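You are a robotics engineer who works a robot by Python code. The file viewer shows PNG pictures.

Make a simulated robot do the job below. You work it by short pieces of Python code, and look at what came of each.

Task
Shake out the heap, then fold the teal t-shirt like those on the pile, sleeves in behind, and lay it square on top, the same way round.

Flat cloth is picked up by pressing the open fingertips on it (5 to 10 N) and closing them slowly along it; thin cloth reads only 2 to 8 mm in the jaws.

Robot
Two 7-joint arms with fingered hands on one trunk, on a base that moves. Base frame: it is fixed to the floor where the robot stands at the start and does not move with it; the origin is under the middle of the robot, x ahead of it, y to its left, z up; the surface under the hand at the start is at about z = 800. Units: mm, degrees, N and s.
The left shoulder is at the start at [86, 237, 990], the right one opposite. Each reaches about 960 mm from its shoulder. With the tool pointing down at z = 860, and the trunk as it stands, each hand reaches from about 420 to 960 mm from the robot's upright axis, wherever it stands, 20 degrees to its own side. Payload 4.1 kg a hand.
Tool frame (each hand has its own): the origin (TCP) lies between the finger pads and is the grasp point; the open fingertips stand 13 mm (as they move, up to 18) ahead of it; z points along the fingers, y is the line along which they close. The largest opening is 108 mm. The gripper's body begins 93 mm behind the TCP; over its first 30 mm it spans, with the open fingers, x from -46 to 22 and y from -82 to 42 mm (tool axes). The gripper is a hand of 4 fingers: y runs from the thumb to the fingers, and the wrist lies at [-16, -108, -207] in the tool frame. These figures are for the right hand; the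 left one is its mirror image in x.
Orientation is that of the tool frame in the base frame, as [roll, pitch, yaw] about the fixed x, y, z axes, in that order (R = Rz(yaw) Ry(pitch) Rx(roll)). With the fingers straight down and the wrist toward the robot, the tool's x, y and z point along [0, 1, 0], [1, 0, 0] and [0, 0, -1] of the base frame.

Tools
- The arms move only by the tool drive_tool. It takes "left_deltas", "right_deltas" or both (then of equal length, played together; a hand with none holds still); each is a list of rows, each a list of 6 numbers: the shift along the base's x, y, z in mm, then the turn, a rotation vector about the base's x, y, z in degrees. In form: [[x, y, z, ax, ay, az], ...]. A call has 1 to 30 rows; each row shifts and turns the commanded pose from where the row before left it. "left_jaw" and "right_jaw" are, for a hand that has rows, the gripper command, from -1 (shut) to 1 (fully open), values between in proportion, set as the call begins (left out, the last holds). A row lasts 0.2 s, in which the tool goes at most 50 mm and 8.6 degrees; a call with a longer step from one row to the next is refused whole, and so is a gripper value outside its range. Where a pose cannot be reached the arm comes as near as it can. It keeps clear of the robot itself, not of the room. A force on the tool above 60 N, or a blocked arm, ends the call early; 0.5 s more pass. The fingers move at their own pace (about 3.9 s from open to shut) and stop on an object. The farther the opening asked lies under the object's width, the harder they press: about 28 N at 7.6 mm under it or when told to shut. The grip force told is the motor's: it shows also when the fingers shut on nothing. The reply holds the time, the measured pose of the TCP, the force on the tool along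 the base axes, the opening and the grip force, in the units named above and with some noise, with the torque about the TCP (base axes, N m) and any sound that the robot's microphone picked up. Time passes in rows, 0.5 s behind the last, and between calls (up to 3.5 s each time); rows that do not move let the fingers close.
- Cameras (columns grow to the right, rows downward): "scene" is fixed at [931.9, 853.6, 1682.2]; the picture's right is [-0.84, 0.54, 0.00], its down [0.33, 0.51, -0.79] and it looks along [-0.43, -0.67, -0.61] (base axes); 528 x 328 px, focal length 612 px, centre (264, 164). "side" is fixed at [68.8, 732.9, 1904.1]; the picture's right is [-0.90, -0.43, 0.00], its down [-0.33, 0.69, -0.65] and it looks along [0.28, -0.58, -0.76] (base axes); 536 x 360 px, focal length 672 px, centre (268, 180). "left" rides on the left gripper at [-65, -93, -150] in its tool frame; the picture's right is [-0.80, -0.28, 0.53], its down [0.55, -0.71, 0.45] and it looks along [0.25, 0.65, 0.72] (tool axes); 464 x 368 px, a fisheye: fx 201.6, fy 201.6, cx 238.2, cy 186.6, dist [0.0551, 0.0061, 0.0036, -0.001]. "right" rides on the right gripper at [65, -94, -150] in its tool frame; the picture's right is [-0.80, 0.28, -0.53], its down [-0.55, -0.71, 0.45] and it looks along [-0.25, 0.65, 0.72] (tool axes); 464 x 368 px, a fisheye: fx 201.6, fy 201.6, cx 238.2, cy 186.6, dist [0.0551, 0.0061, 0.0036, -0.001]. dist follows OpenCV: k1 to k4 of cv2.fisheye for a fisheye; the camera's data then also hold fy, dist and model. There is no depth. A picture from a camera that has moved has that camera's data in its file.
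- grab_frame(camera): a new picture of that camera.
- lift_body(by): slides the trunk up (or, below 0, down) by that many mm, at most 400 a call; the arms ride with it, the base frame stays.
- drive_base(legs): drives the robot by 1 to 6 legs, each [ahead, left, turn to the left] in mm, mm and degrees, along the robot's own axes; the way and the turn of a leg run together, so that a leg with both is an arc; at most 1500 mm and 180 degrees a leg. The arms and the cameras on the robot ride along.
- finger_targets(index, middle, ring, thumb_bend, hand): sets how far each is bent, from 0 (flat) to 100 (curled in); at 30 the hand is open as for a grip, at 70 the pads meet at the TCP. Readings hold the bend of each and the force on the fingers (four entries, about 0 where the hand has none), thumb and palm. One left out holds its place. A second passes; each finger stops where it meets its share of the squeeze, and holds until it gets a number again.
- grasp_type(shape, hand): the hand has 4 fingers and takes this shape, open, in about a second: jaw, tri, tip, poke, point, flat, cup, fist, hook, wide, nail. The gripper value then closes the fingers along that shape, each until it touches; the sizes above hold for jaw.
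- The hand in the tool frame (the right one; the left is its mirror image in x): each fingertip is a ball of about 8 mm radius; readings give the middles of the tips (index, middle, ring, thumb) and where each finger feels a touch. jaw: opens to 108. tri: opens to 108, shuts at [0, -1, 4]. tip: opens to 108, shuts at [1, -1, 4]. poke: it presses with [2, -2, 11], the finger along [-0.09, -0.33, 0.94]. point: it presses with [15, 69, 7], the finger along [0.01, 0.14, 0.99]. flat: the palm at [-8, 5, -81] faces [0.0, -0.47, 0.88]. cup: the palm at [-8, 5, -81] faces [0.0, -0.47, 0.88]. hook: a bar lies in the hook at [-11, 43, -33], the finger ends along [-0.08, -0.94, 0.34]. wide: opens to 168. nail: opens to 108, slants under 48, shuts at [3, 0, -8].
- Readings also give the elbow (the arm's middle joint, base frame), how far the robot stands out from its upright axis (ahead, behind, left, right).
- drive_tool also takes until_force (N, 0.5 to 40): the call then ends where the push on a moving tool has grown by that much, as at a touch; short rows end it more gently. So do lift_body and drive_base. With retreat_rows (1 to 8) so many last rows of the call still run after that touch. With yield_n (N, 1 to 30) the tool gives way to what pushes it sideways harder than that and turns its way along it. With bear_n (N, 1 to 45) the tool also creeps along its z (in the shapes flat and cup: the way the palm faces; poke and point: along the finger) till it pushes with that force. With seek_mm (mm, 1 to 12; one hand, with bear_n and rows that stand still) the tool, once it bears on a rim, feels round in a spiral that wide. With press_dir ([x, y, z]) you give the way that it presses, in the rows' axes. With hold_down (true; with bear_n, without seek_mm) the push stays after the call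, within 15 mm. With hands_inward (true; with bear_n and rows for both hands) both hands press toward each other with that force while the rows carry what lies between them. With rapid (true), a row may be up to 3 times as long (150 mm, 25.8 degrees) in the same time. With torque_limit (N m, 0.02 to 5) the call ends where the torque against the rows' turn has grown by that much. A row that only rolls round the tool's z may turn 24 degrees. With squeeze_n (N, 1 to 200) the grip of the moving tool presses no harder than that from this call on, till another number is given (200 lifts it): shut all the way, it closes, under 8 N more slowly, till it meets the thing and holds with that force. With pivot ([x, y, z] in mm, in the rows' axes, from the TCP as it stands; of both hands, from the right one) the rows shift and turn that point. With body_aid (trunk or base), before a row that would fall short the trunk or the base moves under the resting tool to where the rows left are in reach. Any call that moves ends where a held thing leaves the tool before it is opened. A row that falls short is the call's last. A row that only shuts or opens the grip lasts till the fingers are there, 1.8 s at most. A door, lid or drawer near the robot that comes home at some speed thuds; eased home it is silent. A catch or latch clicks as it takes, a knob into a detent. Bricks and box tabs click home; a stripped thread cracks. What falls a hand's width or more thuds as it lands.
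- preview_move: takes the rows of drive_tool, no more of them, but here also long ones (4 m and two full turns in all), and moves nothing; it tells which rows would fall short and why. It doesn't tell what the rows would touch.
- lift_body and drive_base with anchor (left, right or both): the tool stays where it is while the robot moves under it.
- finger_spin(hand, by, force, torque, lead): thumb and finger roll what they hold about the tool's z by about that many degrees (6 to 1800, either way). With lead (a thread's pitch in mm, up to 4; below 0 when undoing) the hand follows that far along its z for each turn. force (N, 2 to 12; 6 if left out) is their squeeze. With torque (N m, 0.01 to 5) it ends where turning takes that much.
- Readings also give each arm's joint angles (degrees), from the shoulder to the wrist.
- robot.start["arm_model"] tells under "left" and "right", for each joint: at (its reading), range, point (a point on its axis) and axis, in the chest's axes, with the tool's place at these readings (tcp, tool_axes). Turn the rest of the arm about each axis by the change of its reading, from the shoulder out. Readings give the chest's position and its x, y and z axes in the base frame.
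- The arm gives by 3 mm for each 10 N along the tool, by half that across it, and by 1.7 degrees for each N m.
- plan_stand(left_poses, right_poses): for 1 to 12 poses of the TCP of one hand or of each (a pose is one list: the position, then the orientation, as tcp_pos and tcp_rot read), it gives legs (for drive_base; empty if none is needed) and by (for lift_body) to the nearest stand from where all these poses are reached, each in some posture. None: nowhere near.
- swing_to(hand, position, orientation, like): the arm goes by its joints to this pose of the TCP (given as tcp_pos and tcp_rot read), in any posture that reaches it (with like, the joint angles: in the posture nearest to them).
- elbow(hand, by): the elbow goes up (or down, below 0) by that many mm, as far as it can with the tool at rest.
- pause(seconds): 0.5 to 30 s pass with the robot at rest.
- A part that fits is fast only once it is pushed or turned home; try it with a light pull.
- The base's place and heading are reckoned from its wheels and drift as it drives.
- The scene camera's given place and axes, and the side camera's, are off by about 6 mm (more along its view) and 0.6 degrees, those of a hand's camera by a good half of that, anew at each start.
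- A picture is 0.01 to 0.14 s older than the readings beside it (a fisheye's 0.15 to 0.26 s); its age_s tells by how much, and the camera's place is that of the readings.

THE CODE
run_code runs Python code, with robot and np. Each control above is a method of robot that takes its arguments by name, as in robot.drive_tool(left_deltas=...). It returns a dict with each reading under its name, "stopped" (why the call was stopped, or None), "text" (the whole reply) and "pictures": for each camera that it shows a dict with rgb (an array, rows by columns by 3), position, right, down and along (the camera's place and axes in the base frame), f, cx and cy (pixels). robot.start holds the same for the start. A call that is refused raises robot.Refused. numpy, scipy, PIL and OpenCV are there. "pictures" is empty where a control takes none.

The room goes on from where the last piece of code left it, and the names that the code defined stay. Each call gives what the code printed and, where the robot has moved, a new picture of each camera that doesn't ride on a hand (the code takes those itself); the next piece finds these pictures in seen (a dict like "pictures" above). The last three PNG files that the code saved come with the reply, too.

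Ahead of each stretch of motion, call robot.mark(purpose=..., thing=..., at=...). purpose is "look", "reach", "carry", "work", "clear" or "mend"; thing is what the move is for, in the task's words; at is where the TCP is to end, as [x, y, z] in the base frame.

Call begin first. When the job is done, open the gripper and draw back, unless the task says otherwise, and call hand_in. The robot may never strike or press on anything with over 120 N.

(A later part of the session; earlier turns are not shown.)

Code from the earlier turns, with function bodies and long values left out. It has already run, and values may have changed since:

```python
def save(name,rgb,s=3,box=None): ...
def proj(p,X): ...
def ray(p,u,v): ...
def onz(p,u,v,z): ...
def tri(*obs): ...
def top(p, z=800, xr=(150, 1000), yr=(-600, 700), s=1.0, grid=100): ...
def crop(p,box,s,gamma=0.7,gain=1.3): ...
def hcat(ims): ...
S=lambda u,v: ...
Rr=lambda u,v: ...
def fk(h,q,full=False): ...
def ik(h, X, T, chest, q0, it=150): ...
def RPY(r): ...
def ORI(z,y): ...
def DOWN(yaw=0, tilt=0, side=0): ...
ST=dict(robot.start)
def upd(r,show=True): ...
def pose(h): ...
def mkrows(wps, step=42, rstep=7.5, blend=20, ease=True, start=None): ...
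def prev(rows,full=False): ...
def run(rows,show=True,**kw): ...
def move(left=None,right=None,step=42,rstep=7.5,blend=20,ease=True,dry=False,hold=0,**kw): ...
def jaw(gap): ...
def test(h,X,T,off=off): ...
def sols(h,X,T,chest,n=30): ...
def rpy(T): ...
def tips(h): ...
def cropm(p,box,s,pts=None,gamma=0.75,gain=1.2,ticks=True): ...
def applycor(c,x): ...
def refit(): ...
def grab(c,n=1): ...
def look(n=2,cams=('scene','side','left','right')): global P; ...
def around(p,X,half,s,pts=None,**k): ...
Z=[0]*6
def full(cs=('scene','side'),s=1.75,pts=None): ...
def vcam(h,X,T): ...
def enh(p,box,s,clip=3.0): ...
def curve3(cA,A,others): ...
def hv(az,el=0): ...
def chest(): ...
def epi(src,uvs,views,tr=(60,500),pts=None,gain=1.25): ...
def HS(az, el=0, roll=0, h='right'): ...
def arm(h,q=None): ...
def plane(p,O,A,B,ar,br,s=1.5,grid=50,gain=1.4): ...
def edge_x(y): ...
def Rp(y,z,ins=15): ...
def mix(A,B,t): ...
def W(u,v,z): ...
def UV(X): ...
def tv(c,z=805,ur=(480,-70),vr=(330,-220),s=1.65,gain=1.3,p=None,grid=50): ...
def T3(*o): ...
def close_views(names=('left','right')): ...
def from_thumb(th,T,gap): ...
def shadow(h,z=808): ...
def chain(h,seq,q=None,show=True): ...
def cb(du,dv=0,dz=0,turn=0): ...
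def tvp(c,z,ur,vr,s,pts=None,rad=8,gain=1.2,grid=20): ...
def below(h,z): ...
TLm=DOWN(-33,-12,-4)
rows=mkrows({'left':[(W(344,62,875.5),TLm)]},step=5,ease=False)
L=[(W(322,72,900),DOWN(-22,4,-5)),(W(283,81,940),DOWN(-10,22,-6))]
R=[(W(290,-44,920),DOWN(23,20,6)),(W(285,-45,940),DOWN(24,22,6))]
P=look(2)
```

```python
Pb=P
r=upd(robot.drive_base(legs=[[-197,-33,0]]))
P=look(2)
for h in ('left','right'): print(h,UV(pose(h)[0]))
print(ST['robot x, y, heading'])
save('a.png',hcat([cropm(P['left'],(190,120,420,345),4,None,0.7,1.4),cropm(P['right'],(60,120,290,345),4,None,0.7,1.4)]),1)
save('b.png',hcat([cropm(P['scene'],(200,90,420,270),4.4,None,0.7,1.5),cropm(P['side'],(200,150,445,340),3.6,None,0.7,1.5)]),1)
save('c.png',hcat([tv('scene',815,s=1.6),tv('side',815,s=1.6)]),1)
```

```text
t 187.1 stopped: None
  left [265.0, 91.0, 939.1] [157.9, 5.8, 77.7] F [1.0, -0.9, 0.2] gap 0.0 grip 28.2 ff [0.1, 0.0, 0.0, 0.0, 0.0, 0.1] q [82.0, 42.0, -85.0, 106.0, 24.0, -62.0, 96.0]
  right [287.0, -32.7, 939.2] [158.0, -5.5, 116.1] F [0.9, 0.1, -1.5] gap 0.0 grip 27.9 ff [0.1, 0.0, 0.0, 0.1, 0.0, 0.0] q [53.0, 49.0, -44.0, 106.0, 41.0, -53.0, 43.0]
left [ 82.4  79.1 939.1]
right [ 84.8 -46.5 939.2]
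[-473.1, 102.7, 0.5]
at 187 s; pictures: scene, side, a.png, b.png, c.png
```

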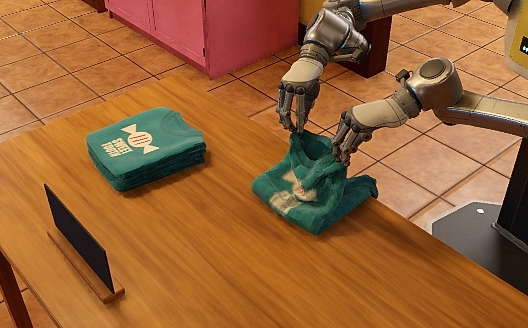

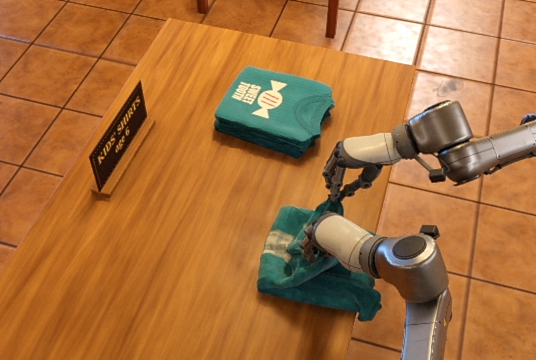

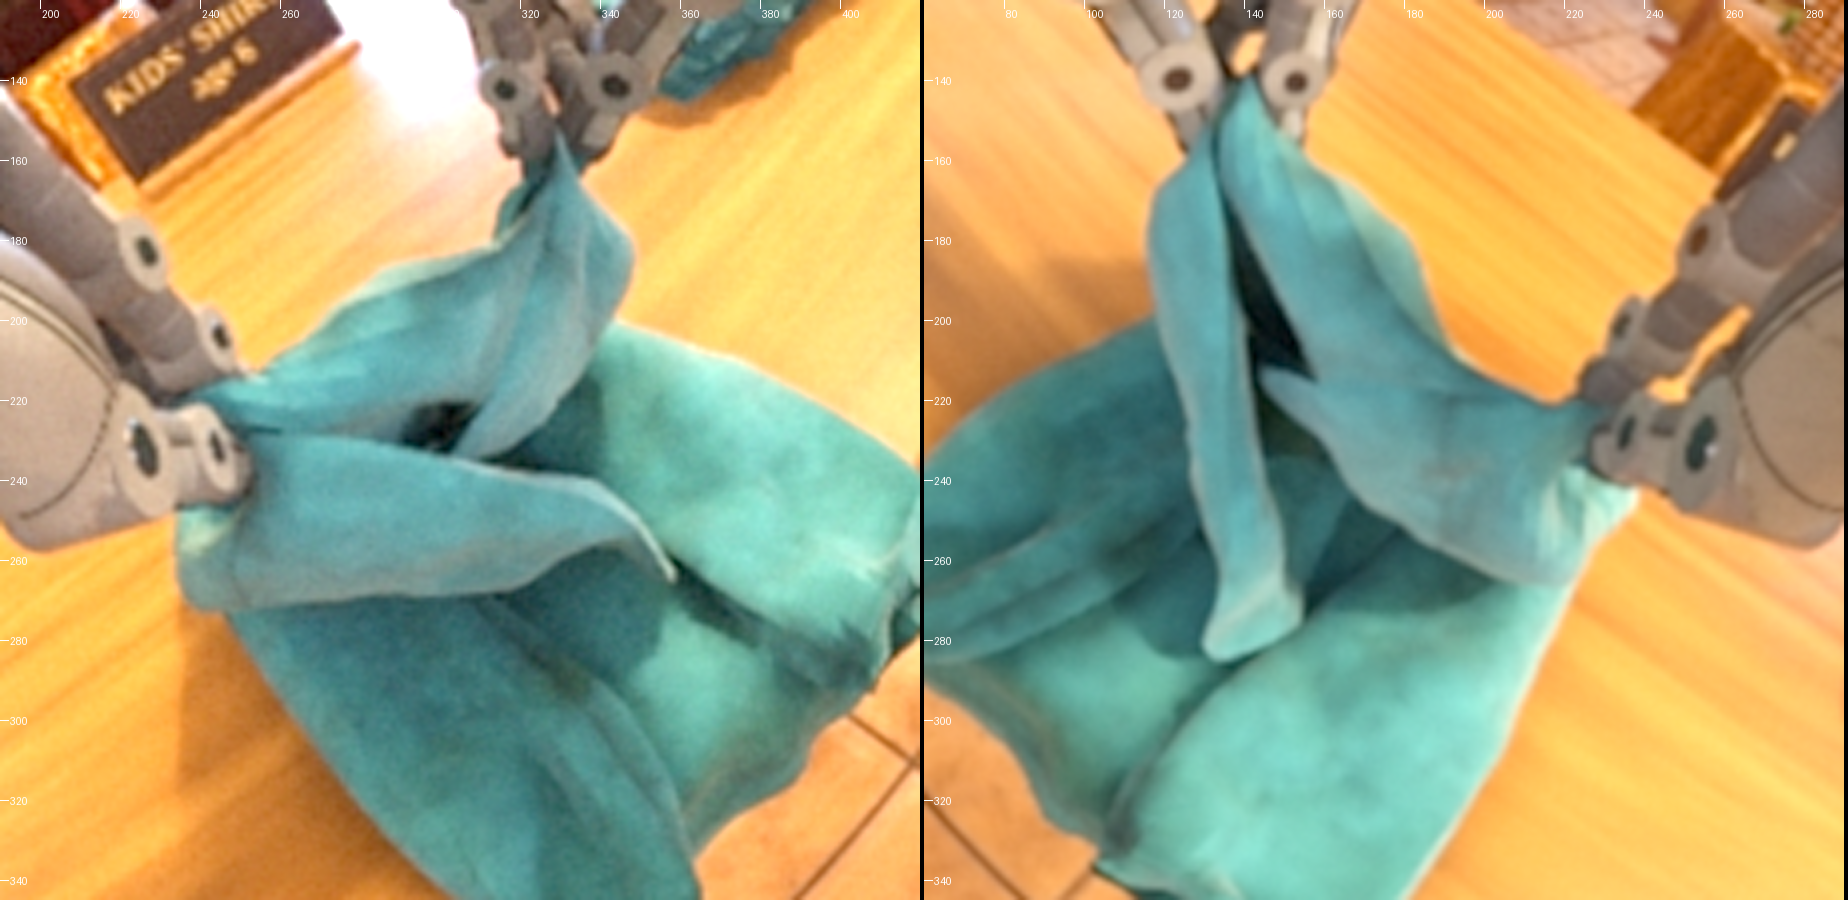

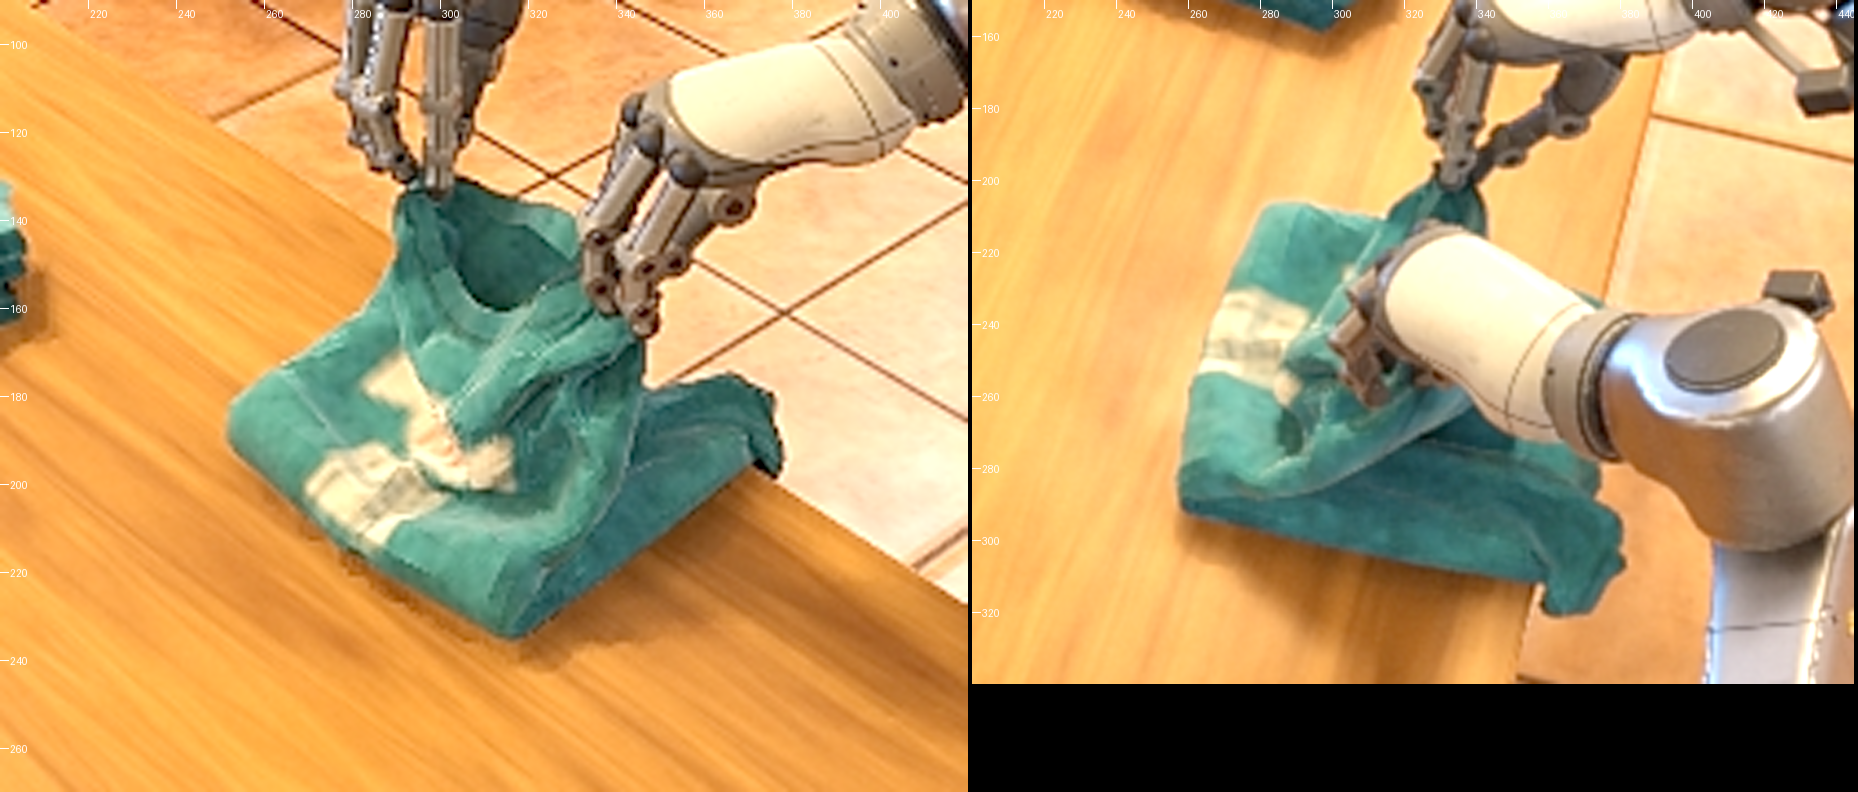

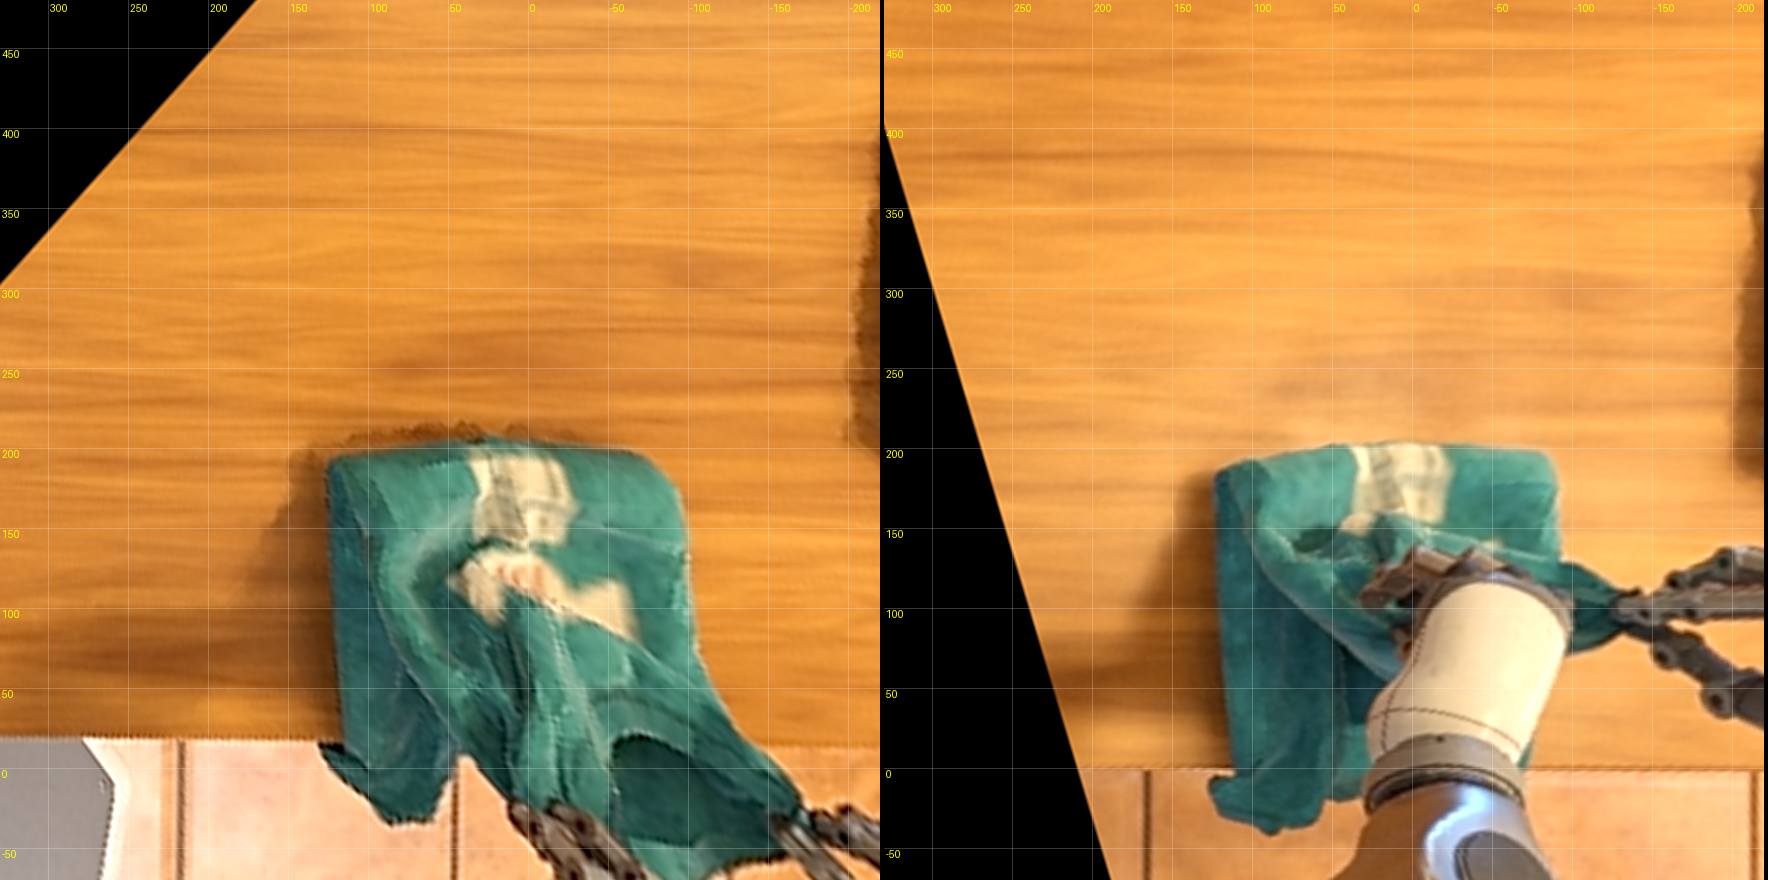

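```python
L=[(W(38,81,922),DOWN(-10,32,-6)),(W(-8,84,868),DOWN(-10,45,-6))]
R=[(W(38,-47,922),DOWN(25,32,6)),(W(-10,-49,868),DOWN(26,45,6))]
r=move(left=L,right=R,step=16,rstep=4,dry=True)
if 'every row' in r['text']:
    r=move(left=L,right=R,step=16,rstep=4)
    P=look(2)
    save('a.png',hcat([cropm(P['left'],(190,120,420,345),4,None,0.7,1.4),cropm(P['right'],(60,120,290,345),4,None,0.7,1.4)]),1)
    save('b.png',hcat([cropm(P['scene'],(235,110,415,250),5.4,None,0.7,1.5),cropm(P['side'],(245,180,435,335),4.7,None,0.7,1.5)]),1)
    save('c.png',hcat([tv(c,820,(260,-90),(180,-150),2.6) for c in ('scene','side')]),1)
```

```text
9 rows
preview: every row is in reach
left fingertips at the last pose, as now bent (base frame): [[178.0, 70.0, 868.0], [183.0, 86.0, 867.0], [182.0, 108.0, 866.0], [170.0, 81.0, 858.0]]
right fingertips at the last pose, as now bent (base frame): [[194.0, -40.0, 868.0], [200.0, -61.0, 864.0], [206.0, -75.0, 865.0], [189.0, -51.0, 860.0]]
t 189.6 stopped: None
  left [174.6, 82.3, 868.3] [134.8, 4.3, 75.8] F [1.4, -1.1, 1.0] gap 0.0 grip 27.7 ff [0.1, 0.0, 0.0, 0.1, 0.1, 0.0] q [65.0, 38.0, -93.0, 113.0, -24.0, -77.0, 112.0]
  right [193.2, -49.9, 867.8] [134.8, -3.9, 120.2] F [0.3, -1.5, -0.6] gap 0.0 grip 28.0 ff [0.0, 0.0, 0.0, 0.0, 0.0, 0.0] q [19.0, 42.0, -32.0, 118.0, 6.0, -28.0, 44.0]
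  > left joints allow a turn about the tool's z of: [270.0, -100.0]
  > right joints allow a turn about the tool's z of: [90.0, -300.0]
at 190 s; pictures: scene, side, a.png, b.png, c.png
```

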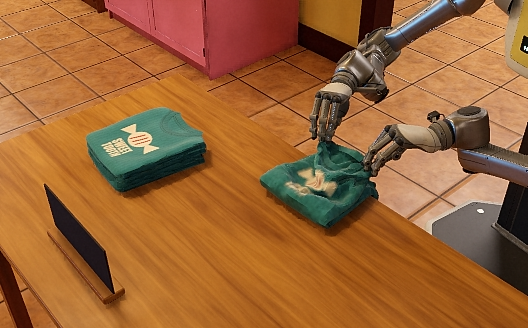

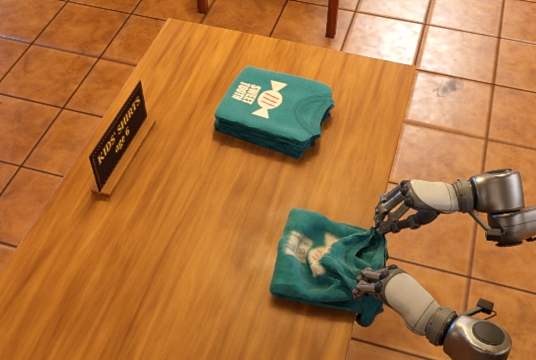

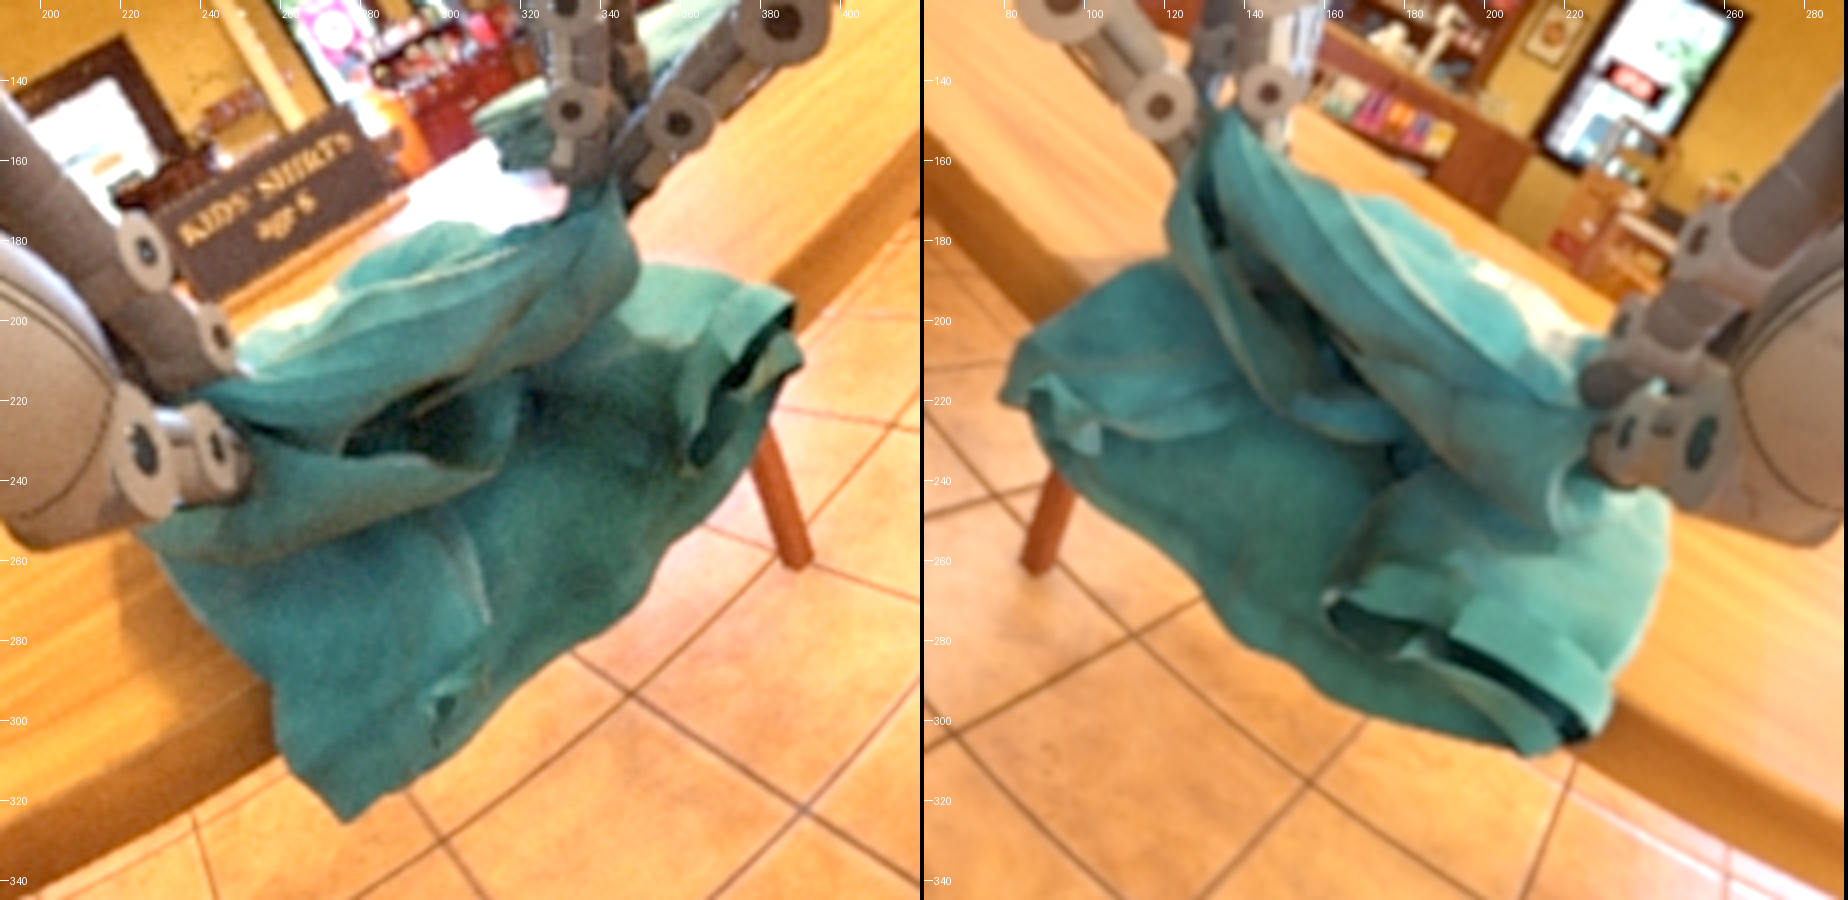

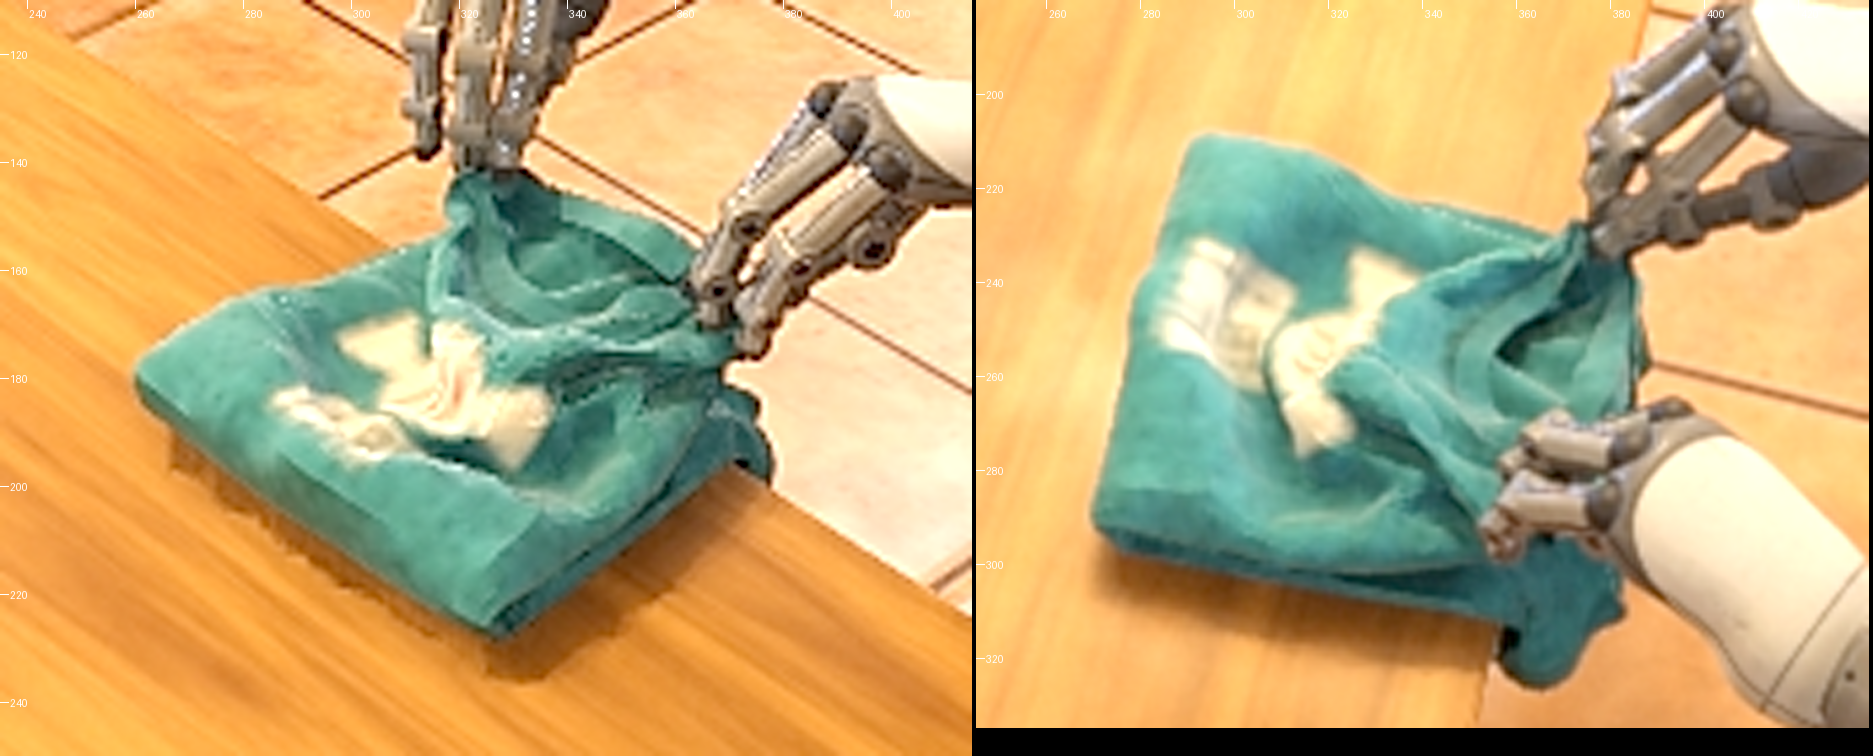

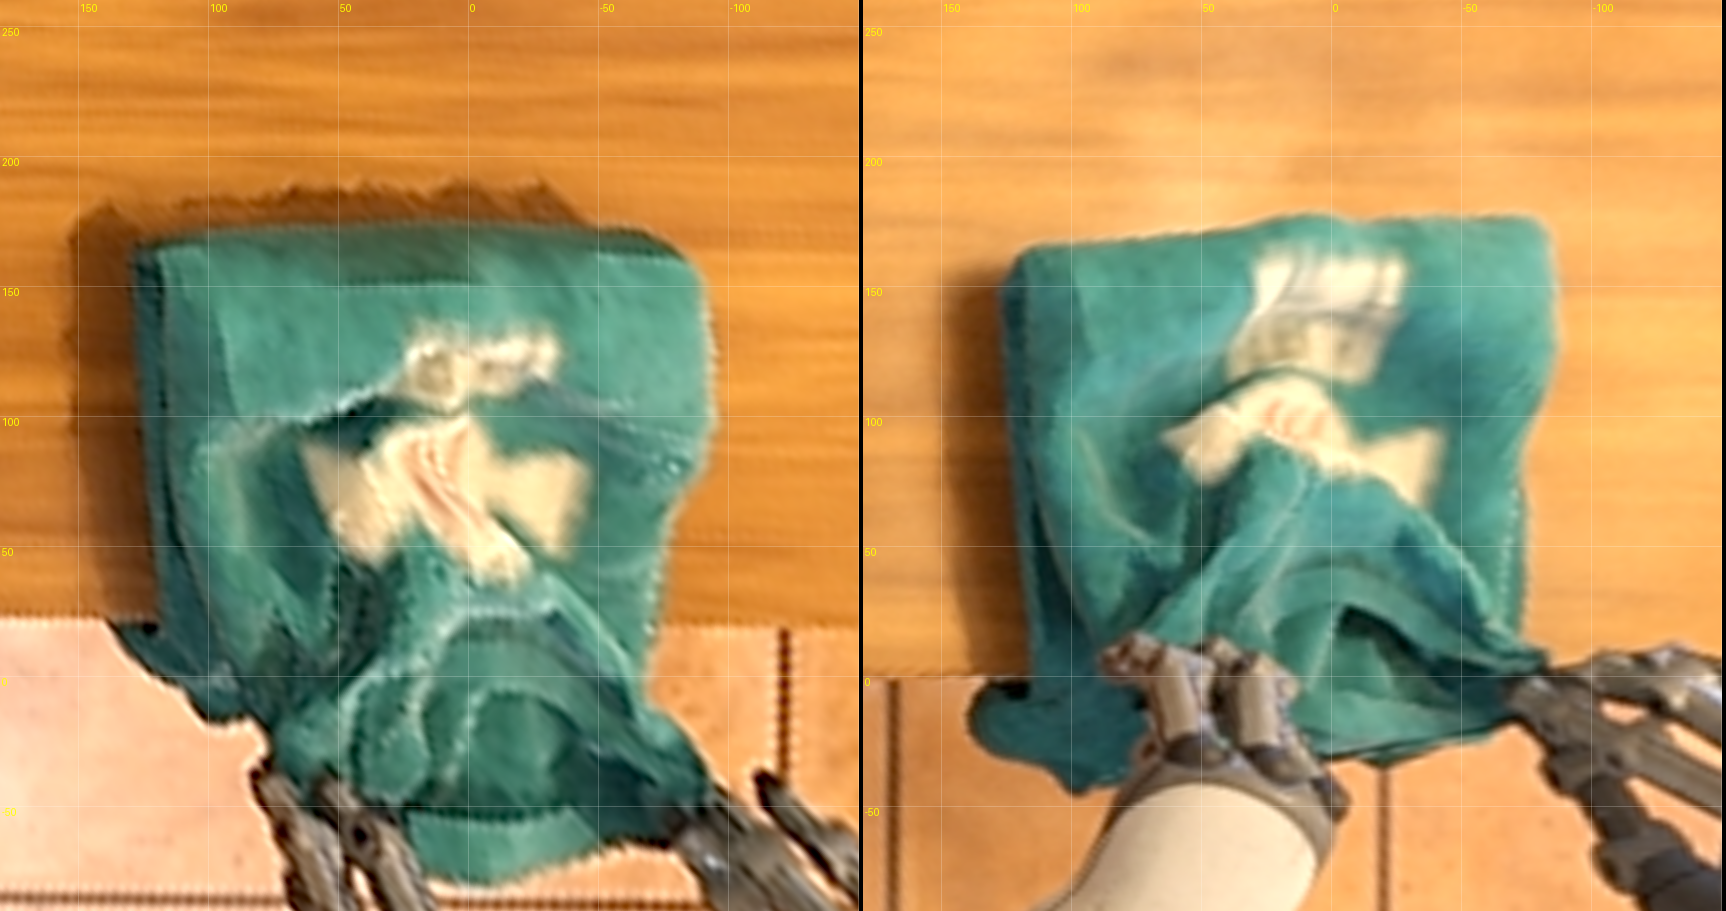

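```python
L=[(W(-13,89,838),DOWN(-10,50,-6))]
R=[(W(-16,-54,838),DOWN(26,50,6))]
r=move(left=L,right=R,step=9,rstep=3)
P=look(2)
save('a.png',hcat([cropm(P['left'],(190,120,420,345),4,None,0.7,1.4),cropm(P['right'],(60,120,290,345),4,None,0.7,1.4)]),1)
save('b.png',hcat([cropm(P['scene'],(235,110,415,250),5.4,None,0.7,1.5),cropm(P['side'],(245,180,435,335),4.7,None,0.7,1.5)]),1)
save('c.png',hcat([tv(c,825,(260,-90),(180,-150),2.6) for c in ('scene','side')]),1)
```

```text
t 192.4 stopped: None
  left [169.4, 85.1, 838.1] [129.6, 4.0, 75.5] F [1.9, 0.1, 1.2] gap 0.0 grip 27.8 ff [0.0, 0.1, 0.0, 0.0, 0.1, 0.0] q [61.0, 36.0, -96.0, 108.0, -34.0, -78.0, 116.0]
  right [188.6, -55.9, 839.1] [129.9, -4.2, 120.7] F [1.9, 0.9, -2.1] gap 0.0 grip 28.0 ff [0.0, 0.0, 0.0, 0.0, 0.0, 0.0] q [13.0, 38.0, -30.0, 113.0, 2.0, -18.0, 41.0]
  > left joints allow a turn about the tool's z of: [270.0, -110.0]
  > right joints allow a turn about the tool's z of: [70.0, -290.0]
at 193 s; pictures: scene, side, a.png, b.png, c.png
```

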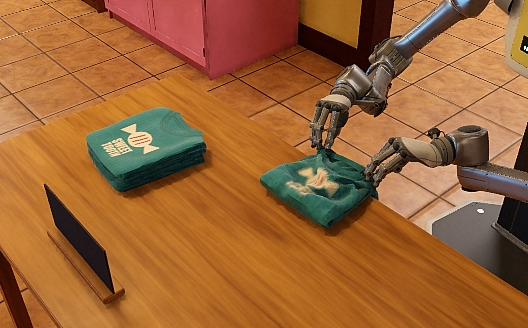

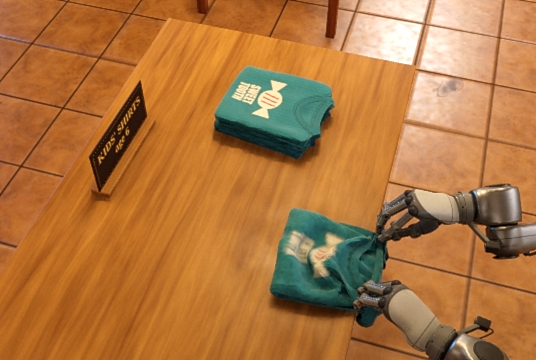

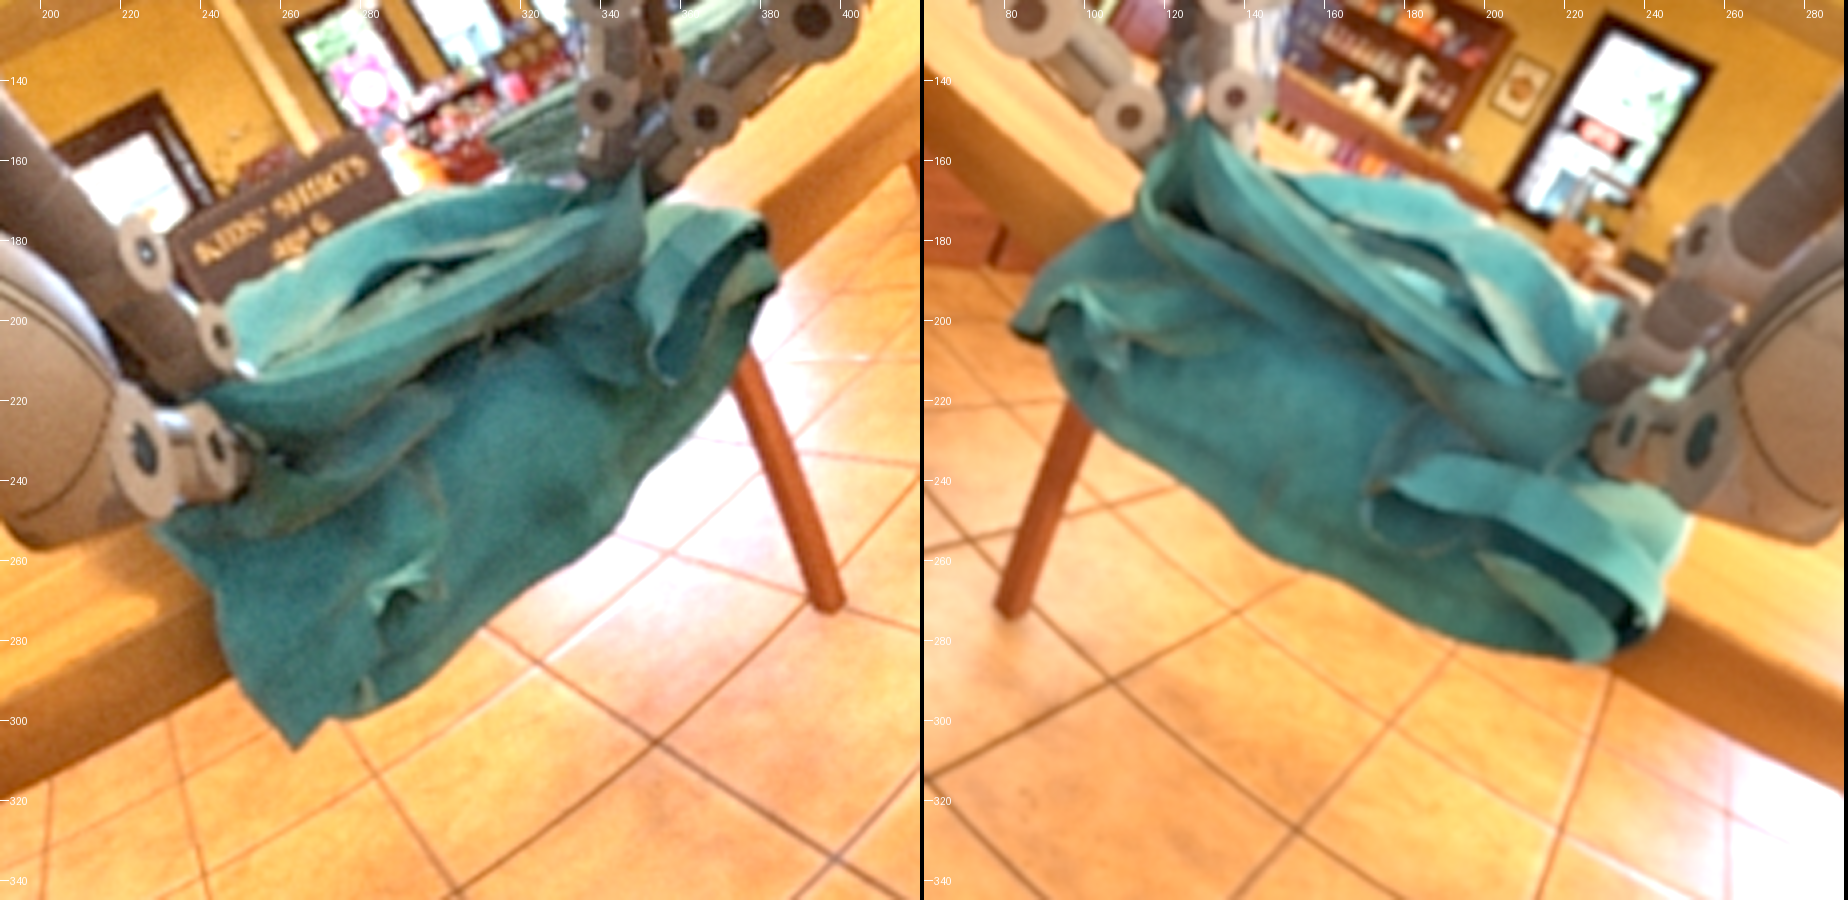

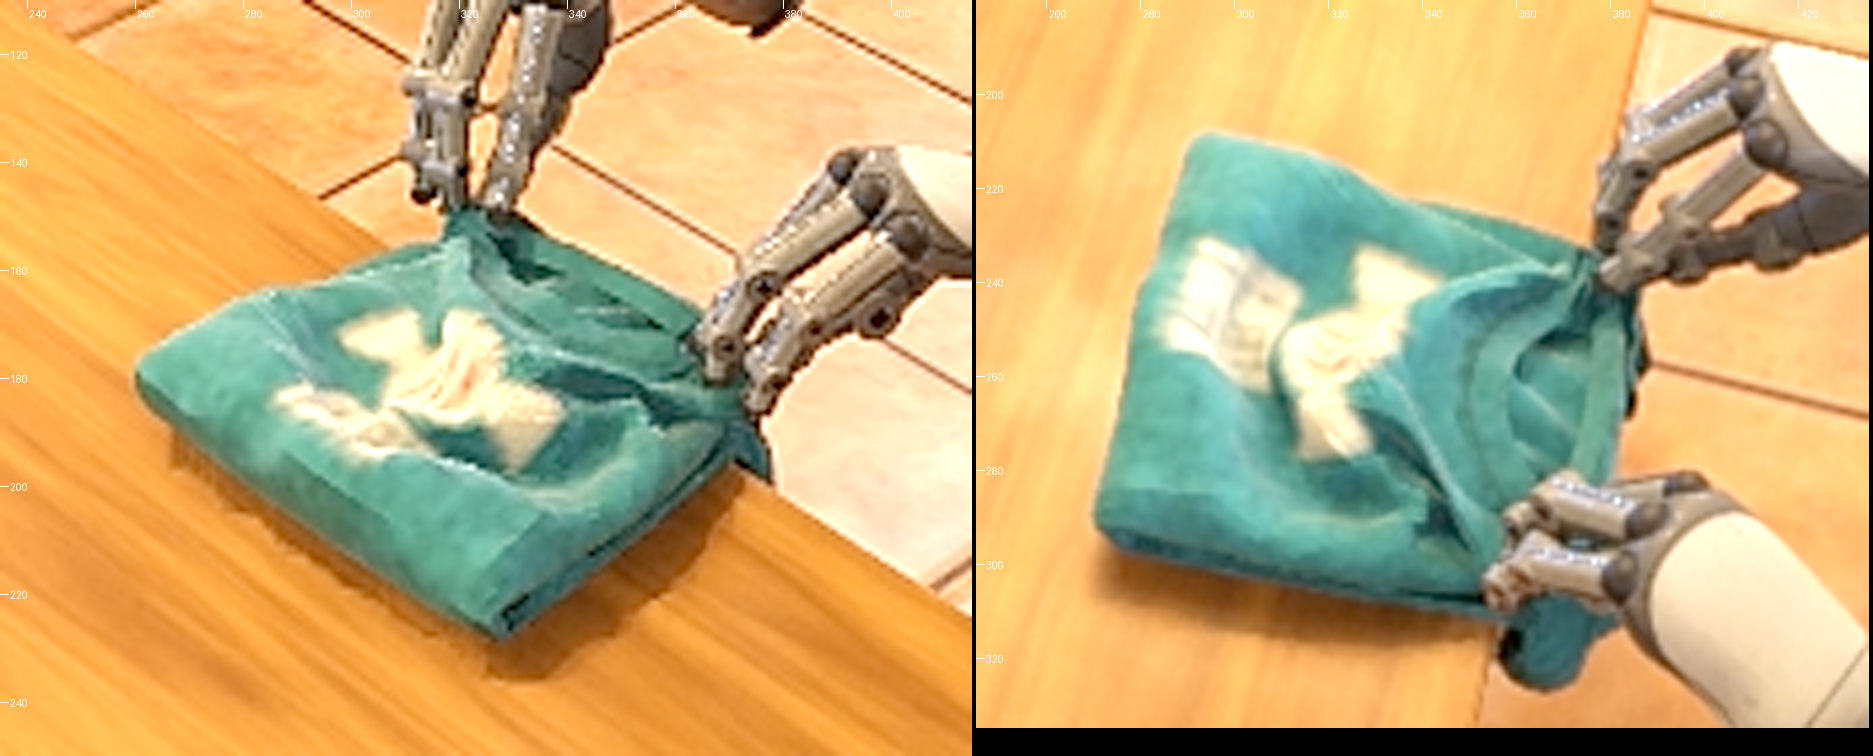

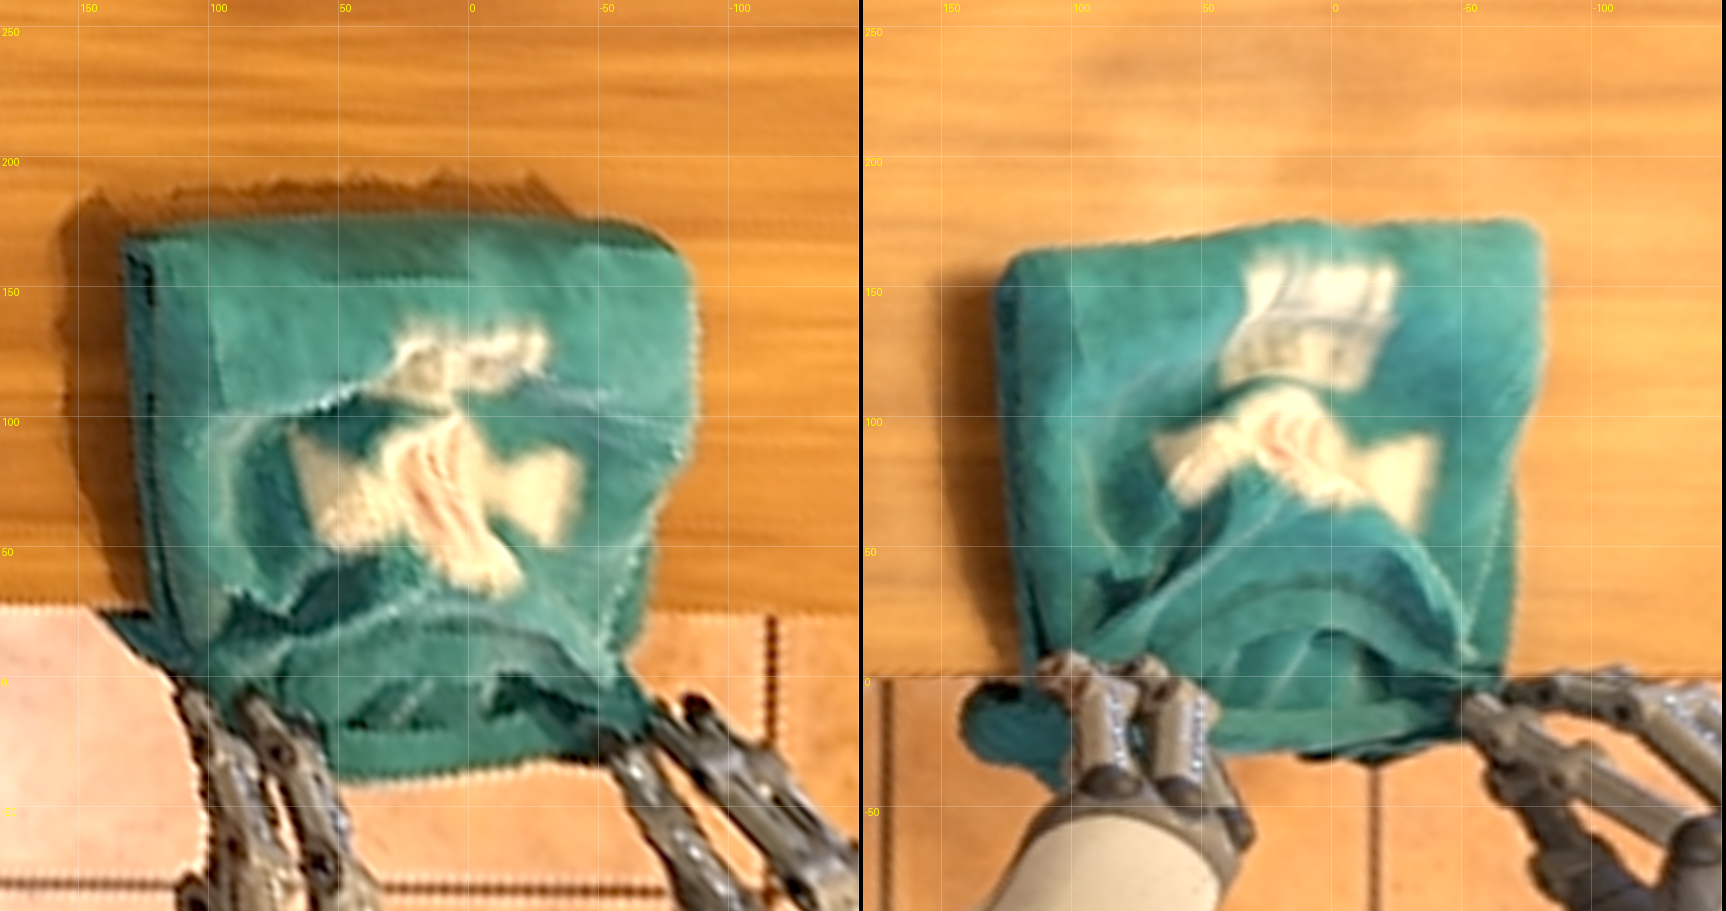

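```python
robot.mark(purpose='clear',thing='shoulder corners of the folded teal t-shirt',at=[float(x) for x in W(-85,95,830)])
r=run({'left':[Z]*3,'right':[Z]*3},left_jaw=jaw(22),right_jaw=jaw(22),show=False)
print(ST['left_finger_gap'],ST['right_finger_gap'])
L=[(W(-38,96,838),DOWN(-10,50,-6)),(W(-88,95,828),DOWN(-10,50,-6))]
R=[(W(-42,-62,838),DOWN(26,50,6)),(W(-88,-60,828),DOWN(26,50,6))]
r=move(left=L,right=R,step=12,rstep=3,left_jaw=jaw(50),right_jaw=jaw(50))
P=look(3)
save('a.png',hcat([cropm(P['left'],(170,110,400,335),4,None,0.7,1.4),cropm(P['right'],(80,110,310,335),4,None,0.7,1.4)]),1)
save('b.png',hcat([cropm(P['scene'],(235,110,415,250),5.4,None,0.7,1.5),cropm(P['side'],(245,180,435,335),4.7,None,0.7,1.5)]),1)
save('c.png',hcat([tv(c,825,(260,-90),(180,-150),2.6) for c in ('scene','side')]),1)
```

```text
21.6 22.4
t 196.3 stopped: None
  left [93.6, 80.1, 828.6] [130.0, 3.9, 75.1] F [1.8, 0.0, 1.4] gap 47.8 grip 0.0 ff [0.0, 0.1, 0.0, 0.1, 0.1, 0.0] q [57.0, 34.0, -99.0, 117.0, -38.0, -88.0, 111.0]
  right [118.6, -72.8, 828.2] [129.6, -3.8, 120.7] F [0.2, -0.3, -0.7] gap 48.0 grip 0.0 ff [0.1, 0.0, 0.0, 0.0, 0.0, 0.0] q [2.0, 39.0, -27.0, 122.0, -1.0, -18.0, 40.0]
  > left joints allow a turn about the tool's z of: [200.0, -90.0]
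  > right joints allow a turn about the tool's z of: [70.0, -290.0]
at 196 s; pictures: scene, side, a.png, b.png, c.png
```

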